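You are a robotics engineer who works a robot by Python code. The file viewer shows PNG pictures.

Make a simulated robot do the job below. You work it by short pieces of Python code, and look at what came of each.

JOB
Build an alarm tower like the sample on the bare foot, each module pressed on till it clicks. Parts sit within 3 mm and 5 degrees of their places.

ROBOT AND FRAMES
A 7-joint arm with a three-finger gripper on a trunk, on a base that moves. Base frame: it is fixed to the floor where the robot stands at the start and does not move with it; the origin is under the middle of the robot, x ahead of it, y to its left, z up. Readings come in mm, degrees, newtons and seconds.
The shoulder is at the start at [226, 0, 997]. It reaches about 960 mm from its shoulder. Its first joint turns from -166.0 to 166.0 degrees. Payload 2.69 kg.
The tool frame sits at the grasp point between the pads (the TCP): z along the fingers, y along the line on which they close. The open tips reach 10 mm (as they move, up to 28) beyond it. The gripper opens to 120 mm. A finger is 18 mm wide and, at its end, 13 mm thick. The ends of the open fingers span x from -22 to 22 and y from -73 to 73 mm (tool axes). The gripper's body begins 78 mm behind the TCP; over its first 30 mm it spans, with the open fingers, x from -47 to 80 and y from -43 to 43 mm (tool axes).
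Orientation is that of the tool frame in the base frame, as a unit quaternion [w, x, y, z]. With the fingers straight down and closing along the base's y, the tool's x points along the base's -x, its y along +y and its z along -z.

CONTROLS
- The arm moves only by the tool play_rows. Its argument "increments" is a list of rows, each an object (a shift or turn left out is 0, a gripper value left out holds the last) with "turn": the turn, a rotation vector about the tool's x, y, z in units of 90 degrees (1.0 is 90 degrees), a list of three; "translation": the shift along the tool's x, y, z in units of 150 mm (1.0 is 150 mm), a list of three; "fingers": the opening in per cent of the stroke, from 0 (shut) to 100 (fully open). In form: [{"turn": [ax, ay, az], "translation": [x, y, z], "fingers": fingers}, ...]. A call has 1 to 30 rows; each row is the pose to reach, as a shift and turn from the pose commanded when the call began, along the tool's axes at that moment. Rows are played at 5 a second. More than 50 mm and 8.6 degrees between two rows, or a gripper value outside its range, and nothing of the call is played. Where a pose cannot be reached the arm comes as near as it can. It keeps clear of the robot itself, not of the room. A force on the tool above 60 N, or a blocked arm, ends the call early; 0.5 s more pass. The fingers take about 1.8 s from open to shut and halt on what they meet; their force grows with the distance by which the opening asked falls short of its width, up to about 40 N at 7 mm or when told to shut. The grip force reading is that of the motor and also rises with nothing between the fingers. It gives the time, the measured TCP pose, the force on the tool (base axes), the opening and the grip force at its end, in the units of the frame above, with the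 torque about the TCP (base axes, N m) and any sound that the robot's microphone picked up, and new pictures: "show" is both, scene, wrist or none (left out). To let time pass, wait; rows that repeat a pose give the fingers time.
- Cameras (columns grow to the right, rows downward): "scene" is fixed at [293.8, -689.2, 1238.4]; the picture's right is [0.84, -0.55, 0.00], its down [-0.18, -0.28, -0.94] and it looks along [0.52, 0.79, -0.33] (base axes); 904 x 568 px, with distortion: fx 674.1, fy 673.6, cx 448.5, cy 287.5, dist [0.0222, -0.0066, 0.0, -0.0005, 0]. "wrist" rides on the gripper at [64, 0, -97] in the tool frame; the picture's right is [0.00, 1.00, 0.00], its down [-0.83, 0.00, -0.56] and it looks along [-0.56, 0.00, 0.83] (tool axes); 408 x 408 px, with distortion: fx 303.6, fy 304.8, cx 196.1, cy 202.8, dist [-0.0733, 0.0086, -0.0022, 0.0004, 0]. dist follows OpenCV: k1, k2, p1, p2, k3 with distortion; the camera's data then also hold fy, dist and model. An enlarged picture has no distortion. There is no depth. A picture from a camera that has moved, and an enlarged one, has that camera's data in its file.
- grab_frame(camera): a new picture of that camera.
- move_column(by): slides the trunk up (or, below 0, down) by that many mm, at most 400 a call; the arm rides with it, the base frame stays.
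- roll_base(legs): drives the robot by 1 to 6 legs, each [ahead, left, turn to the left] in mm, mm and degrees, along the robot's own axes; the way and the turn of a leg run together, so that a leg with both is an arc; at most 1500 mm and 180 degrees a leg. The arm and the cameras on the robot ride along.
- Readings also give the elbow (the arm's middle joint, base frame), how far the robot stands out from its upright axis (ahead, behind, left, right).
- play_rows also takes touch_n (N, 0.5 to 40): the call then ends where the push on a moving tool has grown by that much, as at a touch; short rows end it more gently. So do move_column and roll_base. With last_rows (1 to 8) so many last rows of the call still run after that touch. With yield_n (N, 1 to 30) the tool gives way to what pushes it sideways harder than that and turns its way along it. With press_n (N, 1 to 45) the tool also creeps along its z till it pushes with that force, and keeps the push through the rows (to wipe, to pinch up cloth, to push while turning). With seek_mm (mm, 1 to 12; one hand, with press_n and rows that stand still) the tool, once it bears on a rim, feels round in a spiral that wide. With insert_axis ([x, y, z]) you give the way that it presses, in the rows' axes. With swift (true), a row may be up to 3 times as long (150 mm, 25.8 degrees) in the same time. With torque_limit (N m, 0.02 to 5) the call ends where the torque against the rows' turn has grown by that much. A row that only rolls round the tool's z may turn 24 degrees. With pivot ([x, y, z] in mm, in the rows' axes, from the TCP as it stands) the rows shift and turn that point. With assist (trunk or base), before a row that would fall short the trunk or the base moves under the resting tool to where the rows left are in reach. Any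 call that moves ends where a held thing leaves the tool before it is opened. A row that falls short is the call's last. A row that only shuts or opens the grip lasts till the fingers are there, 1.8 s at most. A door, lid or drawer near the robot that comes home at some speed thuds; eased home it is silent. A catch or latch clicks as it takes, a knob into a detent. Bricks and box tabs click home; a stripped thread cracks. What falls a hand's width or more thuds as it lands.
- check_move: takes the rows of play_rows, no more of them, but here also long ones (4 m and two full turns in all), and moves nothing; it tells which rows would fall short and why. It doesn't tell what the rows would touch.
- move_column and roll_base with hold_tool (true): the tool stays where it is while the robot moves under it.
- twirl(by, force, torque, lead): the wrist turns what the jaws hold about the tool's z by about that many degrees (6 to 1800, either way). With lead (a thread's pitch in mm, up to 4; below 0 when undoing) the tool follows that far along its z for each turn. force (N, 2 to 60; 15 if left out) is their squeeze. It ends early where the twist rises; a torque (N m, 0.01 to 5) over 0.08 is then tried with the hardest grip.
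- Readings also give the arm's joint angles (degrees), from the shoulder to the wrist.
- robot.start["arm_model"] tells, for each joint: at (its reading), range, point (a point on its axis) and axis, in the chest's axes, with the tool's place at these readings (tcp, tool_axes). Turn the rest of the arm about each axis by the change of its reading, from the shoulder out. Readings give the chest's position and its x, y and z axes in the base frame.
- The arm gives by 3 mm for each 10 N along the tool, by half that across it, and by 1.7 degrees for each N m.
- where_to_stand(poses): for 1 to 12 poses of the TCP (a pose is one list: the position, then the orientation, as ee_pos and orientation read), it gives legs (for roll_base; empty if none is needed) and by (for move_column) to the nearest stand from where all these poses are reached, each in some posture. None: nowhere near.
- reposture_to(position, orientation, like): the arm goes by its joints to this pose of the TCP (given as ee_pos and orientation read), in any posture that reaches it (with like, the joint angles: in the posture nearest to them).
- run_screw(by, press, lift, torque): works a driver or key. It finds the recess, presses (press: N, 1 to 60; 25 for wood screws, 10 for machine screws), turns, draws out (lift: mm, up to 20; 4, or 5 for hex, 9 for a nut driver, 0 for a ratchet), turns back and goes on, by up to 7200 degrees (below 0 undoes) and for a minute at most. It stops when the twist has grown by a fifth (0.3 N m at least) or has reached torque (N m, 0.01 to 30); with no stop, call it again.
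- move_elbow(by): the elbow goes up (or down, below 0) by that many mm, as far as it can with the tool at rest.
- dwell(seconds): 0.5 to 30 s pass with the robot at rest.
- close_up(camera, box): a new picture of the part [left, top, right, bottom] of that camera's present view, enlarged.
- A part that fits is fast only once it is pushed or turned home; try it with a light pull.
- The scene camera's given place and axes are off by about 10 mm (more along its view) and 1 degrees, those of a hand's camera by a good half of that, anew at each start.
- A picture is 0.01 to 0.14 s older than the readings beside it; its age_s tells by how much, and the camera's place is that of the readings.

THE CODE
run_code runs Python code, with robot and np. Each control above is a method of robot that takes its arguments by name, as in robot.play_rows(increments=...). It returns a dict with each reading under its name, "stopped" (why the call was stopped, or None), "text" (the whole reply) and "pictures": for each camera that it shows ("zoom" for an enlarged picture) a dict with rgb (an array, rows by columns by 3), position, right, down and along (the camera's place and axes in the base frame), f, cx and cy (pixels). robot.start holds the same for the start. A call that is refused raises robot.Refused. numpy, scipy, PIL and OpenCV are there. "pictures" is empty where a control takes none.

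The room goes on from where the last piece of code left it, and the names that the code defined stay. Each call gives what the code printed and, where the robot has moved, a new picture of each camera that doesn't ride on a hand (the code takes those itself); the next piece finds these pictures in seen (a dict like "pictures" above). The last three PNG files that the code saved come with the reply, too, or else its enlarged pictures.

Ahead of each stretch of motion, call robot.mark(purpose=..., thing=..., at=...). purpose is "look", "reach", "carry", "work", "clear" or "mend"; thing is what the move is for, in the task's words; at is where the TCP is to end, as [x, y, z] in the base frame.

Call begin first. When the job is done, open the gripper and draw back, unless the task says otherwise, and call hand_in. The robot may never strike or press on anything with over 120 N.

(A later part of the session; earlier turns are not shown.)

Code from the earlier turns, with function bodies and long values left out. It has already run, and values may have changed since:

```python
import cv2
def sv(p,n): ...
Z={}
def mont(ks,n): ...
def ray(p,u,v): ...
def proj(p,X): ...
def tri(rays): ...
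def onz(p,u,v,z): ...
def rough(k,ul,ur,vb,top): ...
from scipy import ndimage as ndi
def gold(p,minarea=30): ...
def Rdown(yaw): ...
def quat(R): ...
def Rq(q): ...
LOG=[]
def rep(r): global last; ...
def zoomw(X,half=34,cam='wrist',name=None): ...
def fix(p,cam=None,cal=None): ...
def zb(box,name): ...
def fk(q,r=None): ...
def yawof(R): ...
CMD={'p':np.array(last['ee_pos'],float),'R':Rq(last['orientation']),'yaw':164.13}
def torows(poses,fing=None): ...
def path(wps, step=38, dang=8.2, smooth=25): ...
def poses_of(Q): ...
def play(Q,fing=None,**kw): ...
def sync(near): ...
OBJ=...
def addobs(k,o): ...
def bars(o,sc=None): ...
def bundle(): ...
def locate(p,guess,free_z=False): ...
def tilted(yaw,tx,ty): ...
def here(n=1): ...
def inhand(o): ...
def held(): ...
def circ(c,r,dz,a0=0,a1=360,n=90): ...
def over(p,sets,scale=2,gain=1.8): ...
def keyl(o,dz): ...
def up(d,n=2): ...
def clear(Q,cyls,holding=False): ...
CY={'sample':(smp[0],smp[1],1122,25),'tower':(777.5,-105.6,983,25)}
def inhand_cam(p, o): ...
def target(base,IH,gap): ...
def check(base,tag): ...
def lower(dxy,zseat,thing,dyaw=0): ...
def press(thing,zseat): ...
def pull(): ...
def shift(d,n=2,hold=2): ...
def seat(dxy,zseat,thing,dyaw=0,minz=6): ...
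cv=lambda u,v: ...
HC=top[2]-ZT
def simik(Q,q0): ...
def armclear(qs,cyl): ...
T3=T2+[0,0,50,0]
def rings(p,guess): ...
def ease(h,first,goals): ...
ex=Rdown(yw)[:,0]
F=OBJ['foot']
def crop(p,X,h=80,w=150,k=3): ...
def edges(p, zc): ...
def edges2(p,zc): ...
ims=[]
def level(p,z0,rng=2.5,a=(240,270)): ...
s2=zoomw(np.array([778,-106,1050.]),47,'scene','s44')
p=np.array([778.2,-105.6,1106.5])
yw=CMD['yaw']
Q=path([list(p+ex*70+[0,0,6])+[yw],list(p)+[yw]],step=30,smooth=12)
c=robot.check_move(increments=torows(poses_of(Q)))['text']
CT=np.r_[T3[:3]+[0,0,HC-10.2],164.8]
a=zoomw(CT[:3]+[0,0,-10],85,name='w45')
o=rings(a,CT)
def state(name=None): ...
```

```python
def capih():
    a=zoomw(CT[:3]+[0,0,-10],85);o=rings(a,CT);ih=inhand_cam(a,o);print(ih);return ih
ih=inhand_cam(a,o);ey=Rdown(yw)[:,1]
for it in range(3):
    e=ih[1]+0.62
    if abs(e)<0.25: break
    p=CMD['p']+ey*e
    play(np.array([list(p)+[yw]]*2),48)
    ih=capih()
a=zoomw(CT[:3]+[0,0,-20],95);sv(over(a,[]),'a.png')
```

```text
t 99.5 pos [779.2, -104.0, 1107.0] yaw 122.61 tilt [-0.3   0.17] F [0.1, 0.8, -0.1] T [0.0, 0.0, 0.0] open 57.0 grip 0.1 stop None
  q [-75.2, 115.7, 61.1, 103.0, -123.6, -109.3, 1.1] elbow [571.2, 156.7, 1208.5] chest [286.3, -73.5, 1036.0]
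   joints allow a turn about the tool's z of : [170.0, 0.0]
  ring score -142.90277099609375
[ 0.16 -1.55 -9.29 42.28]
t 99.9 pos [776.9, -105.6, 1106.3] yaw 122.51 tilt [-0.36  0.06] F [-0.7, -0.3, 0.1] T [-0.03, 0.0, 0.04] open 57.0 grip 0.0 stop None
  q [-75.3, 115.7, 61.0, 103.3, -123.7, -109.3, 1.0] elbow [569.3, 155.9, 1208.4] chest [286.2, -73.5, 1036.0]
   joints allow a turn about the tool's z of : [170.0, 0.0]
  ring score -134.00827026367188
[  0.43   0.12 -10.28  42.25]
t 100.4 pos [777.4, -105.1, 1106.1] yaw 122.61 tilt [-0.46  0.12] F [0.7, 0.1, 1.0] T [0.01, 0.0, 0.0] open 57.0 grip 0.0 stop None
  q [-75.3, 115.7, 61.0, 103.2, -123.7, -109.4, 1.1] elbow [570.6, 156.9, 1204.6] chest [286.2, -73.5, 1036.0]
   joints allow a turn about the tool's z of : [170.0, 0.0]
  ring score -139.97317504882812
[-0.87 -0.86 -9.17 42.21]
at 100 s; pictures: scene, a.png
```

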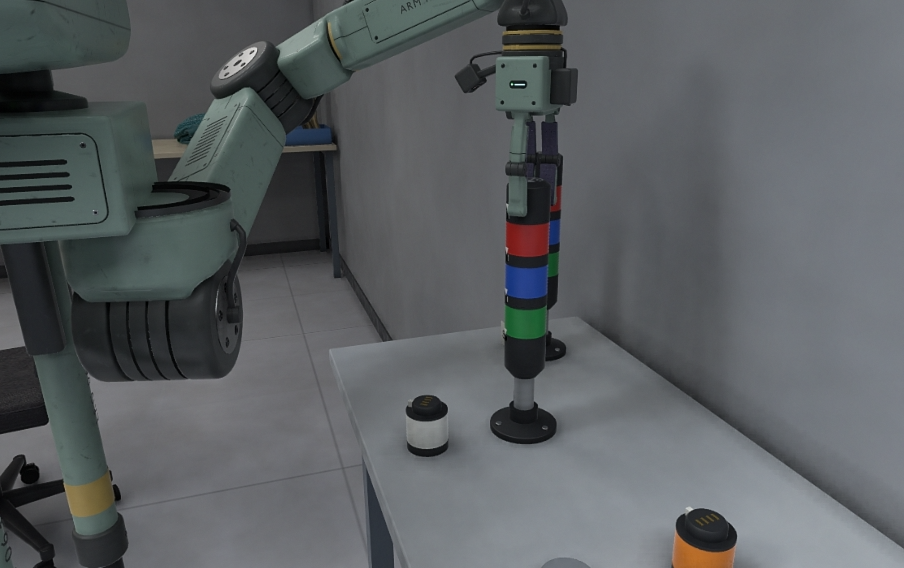

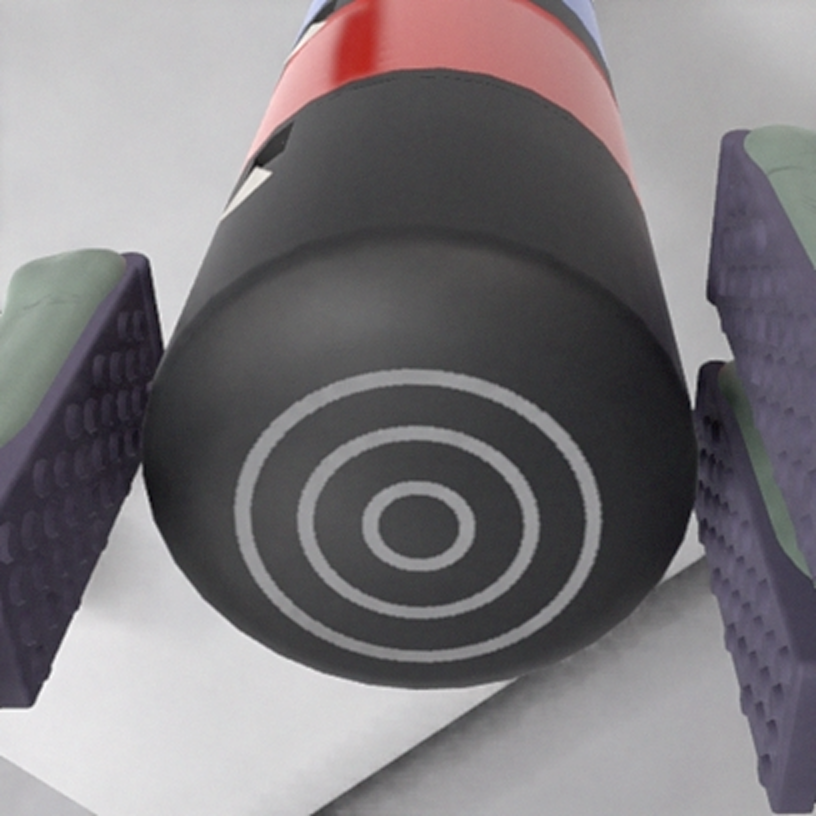

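```python
robot.mark(purpose='work',thing='alarm tower',at=[778,-105.5,1107])
r=play(here(3),39)
state('s46');
```

```text
t 101.4 pos [777.3, -105.2, 1106.2] yaw 122.61 tilt [-0.46  0.12] F [-0.2, -0.6, -0.5] T [0.0, 0.02, 0.02] open 49.3 grip 10.9 stop None
  q [-75.3, 115.7, 61.0, 103.1, -123.7, -109.4, 1.1] elbow [570.6, 156.9, 1204.6] chest [286.2, -73.5, 1036.0]
   mean force : [-0.22, -0.23, -0.19]
   joints allow a turn about the tool's z of : [170.0, 0.0]
green [0.1, -0.47] blue [0.13, -0.43] red [0.24, -0.37] z [-0.3, 0.01, 0.13, 0.29]
at 101 s; pictures: scene, 374_zoom.png
```

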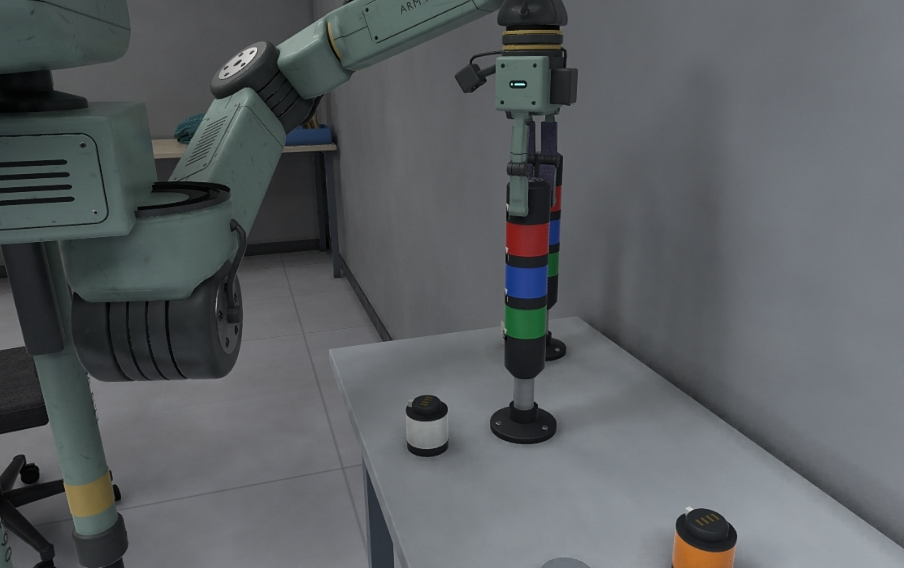

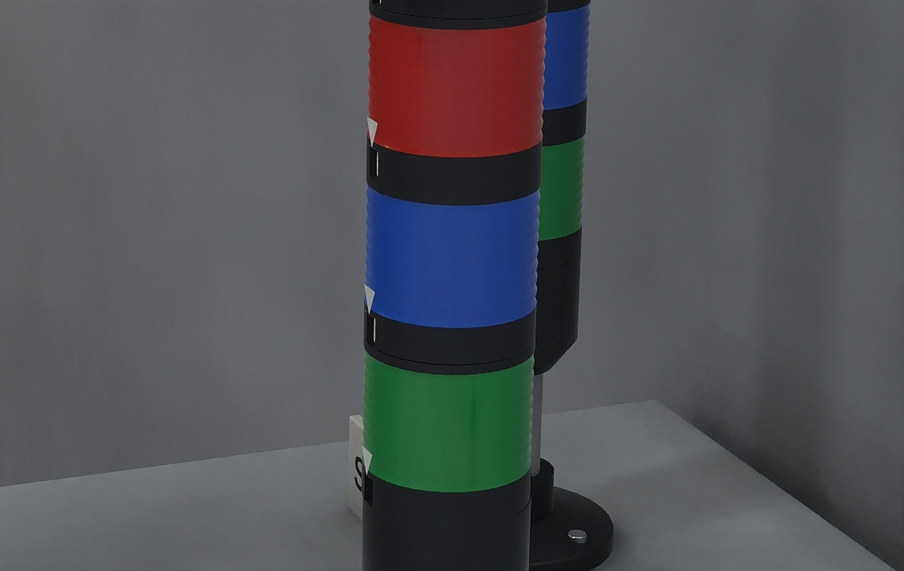

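```python
r=shift([0,0,1.6],2,2);state('s47');
```

```text
t 102.3 pos [777.6, -104.9, 1106.3] yaw 122.61 tilt [-0.61  0.07] F [-2.0, -2.4, -2.3] T [-0.08, 0.07, 0.03] open 49.3 grip 10.3 stop None
  q [-75.3, 115.6, 61.0, 103.0, -123.7, -109.5, 1.2] elbow [570.6, 156.9, 1204.6] chest [286.2, -73.7, 1036.0]
   mean force : [-1.48, -1.51, -2.61]
   joints allow a turn about the tool's z of : [170.0, 0.0]
green [0.1, -0.47] blue [0.13, -0.44] red [0.25, -0.38] z [-0.27, 0.16, 0.31, 0.48]
at 102 s; pictures: scene, 378_zoom.png
```

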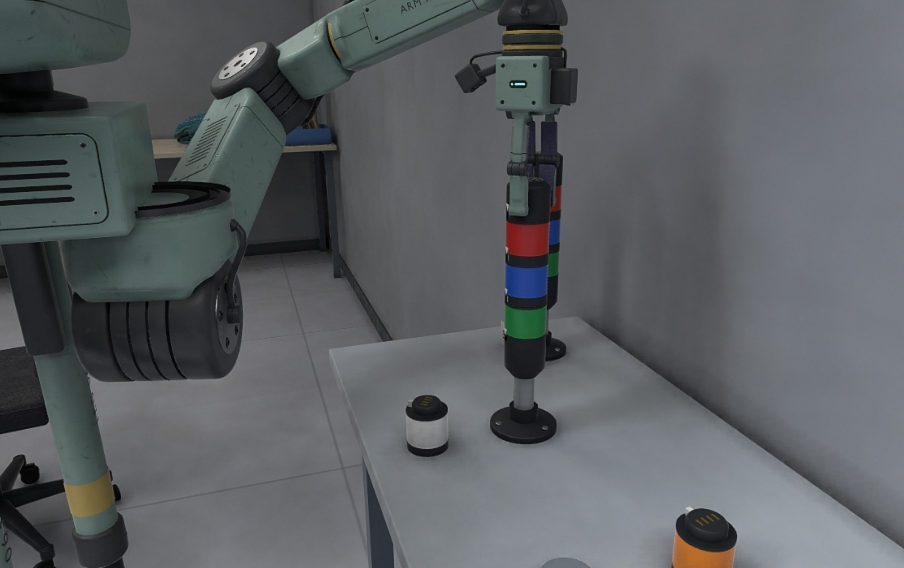

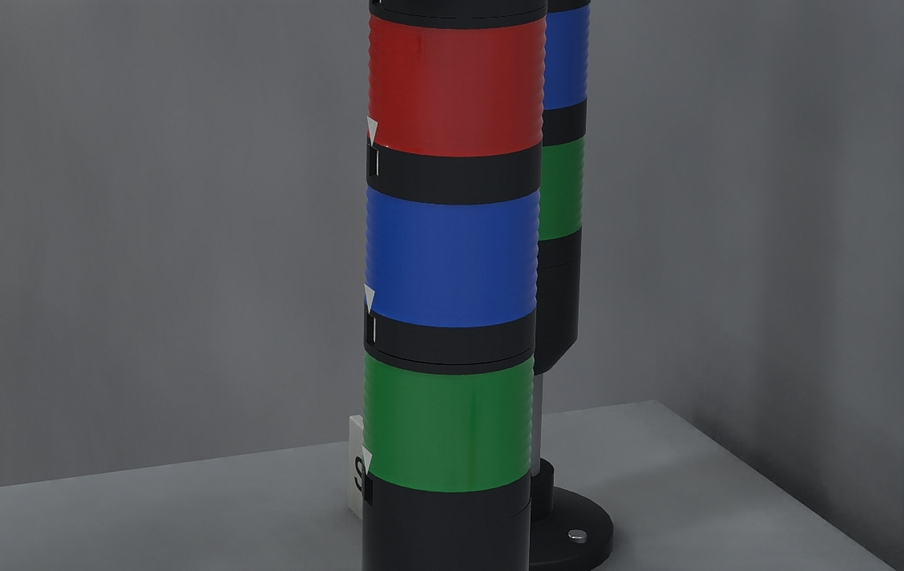

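```python
r=shift([-0.15,-0.15,0.8],1,2);state('s48');
```

```text
t 103.0 pos [777.7, -104.8, 1106.3] yaw 122.61 tilt [-0.61  0.07] F [-1.8, -0.9, -5.8] T [-0.04, 0.07, -0.05] open 49.3 grip 11.2 stop None
  q [-75.3, 115.6, 61.0, 103.0, -123.8, -109.5, 1.1] elbow [570.6, 156.9, 1204.6] chest [286.4, -73.6, 1036.0]
   mean force : [-0.98, -0.95, -5.39]
   joints allow a turn about the tool's z of : [170.0, 0.0]
green [0.11, -0.46] blue [0.15, -0.43] red [0.27, -0.35] z [-0.29, 0.2, 0.37, 0.55]
at 103 s; pictures: scene, 382_zoom.png
```

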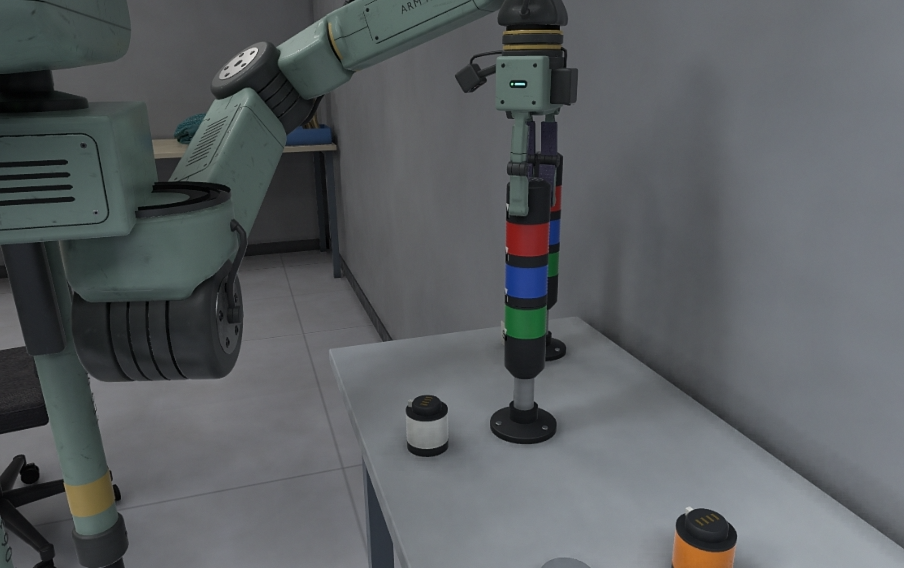

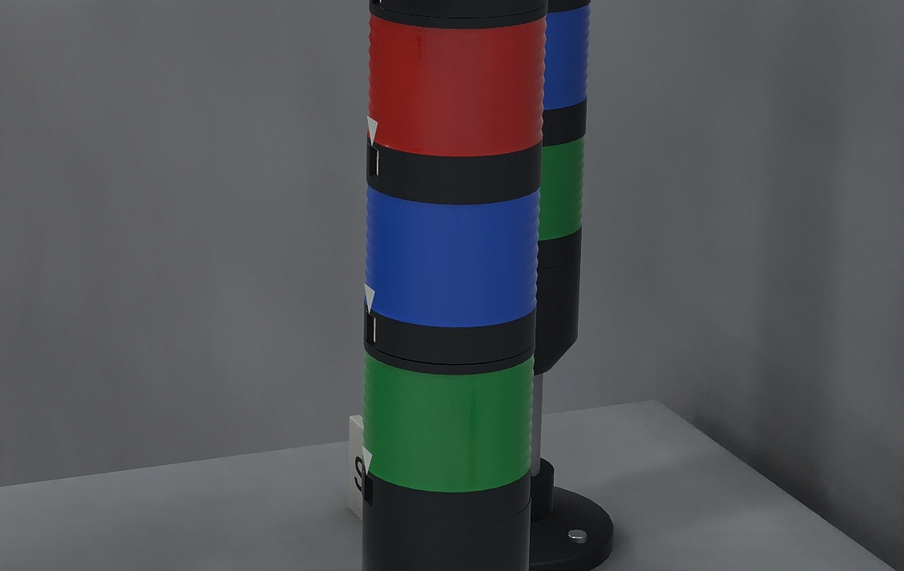

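```python
r=shift([0,0,-2.8],2,2);state('s49');assert not r.get('heard')
p=CMD['p']
Q=path([list(p+ex*70+[0,0,10])+[yw],[660,10,1110,yw]],step=32,smooth=12)
c=robot.check_move(increments=torows(poses_of(Q)))['text'];print(c);assert 'every row' in c
f=np.array(r['mean force']);T=r['ft_torque'];m=f[:2]*0.184+[T[1],-T[0]];print(m);assert np.linalg.norm(m)<0.3
robot.mark(purpose='clear',thing='alarm tower',at=[660,10,1110])
r=play(here(),76);assert not r.get('heard')
r=play(Q,np.linspace(80,100,len(Q)))
state('s50')
s=zoomw(np.array([778,-106,1010.]),110,'scene');sv(over(s,[],1,1.6),'a.png')
sv(robot.grab_frame(camera='wrist')['pictures']['wrist'],'b.png')
print([(L['t'],L['heard']) for L in LOG if L.get('heard')], max(np.linalg.norm(L['ft_force']) for L in LOG))
```

```text
t 103.9 pos [777.8, -105.1, 1106.3] yaw 122.51 tilt [-0.56  0.18] F [-1.6, 1.3, 3.9] T [0.0, 0.1, -0.02] open 49.3 grip 11.0 stop None
  q [-75.1, 115.6, 61.1, 102.9, -123.7, -109.6, 1.1] elbow [570.4, 156.0, 1206.7] chest [286.0, -73.4, 1036.2]
   mean force : [-1.98, 0.42, 2.11]
   joints allow a turn about the tool's z of : [170.0, 0.0]
green [0.13, -0.44] blue [0.24, -0.33] red [0.48, -0.13] z [-0.3, 0.14, 0.29, 0.45]
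every row is in reach
[-0.26  0.08]
t 104.9 pos [778.6, -104.7, 1105.7] yaw 122.61 tilt [-0.21 -0.15] F [-0.7, -0.4, -0.8] T [-0.03, 0.01, 0.0] open 90.7 grip 0.0 stop None
  q [-75.4, 115.3, 60.9, 103.3, -123.5, -109.2, 1.0] elbow [567.9, 157.8, 1205.4] chest [286.2, -73.6, 1036.0]
   mean force : [-0.63, 0.29, 0.52]
   joints allow a turn about the tool's z of : [170.0, 0.0]
t 106.9 pos [657.3, 11.6, 1109.8] yaw 122.61 tilt [-0.15  0.21] F [0.4, 0.4, 0.5] T [0.03, -0.03, 0.0] open 119.9 grip 0.0 stop None
  q [-103.8, 110.4, 47.5, 118.2, -131.2, -113.4, 10.4] elbow [420.8, 227.8, 1181.5] chest [286.2, -72.9, 1034.9]
   joints allow a turn about the tool's z of : [160.0, 0.0]
green [0.08, -0.47] blue [0.2, -0.38] red [0.41, -0.22] z [-0.3, 0.13, 0.27, 0.44]
[(18.8, 'snap'), (35.5, 'snap'), (36.5, 'pop'), (41.2, 'snap'), (42.7, 'pop'), (46.5, 'snap'), (49.6, 'pop'), (52.7, 'snap'), (69.3, 'snap'), (70.7, 'pop'), (74.1, 'snap'), (90.6, 'snap')] 33.68471463438573
at 107 s; pictures: scene, a.png, b.png
```

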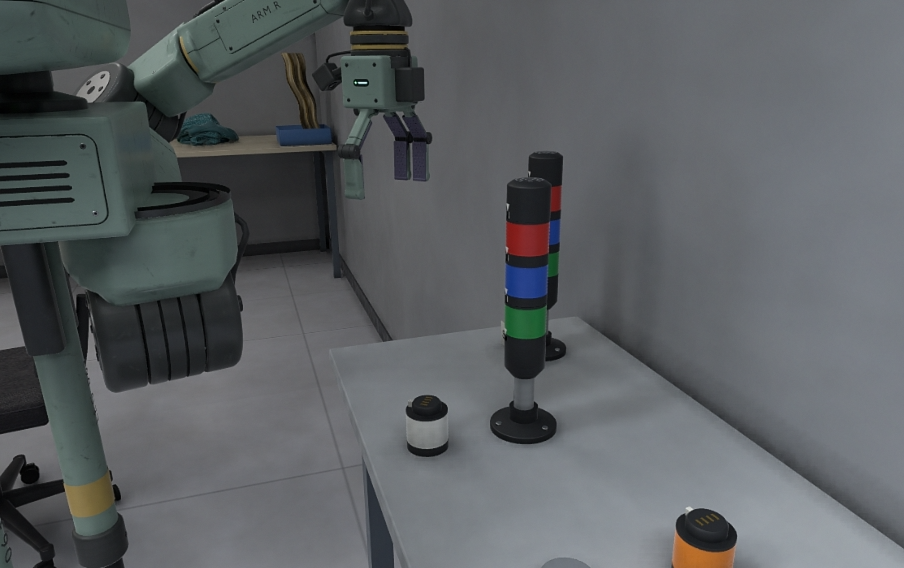

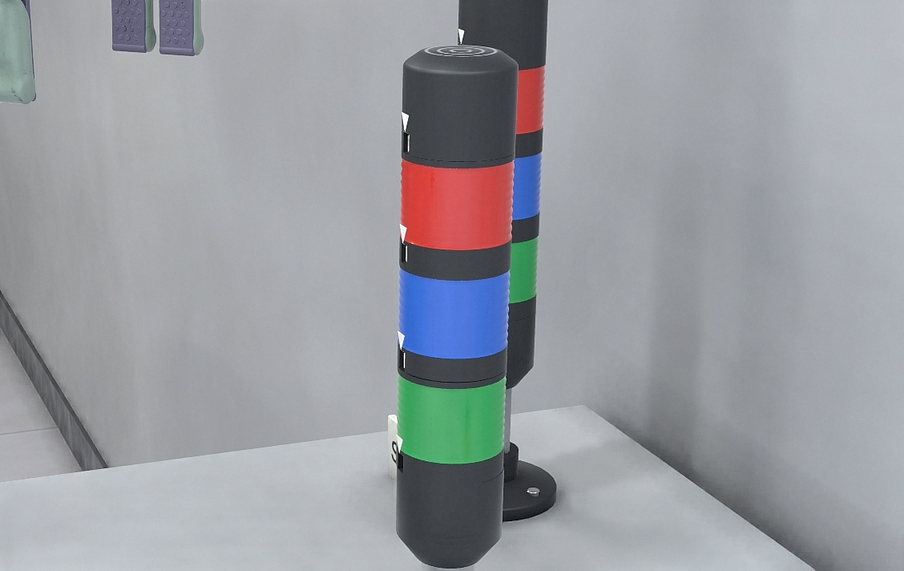

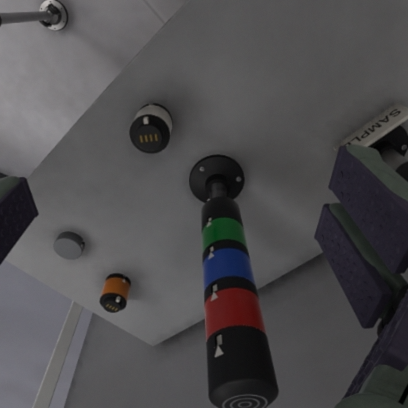

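Request:
hand_in()

```text
Handed in.
```

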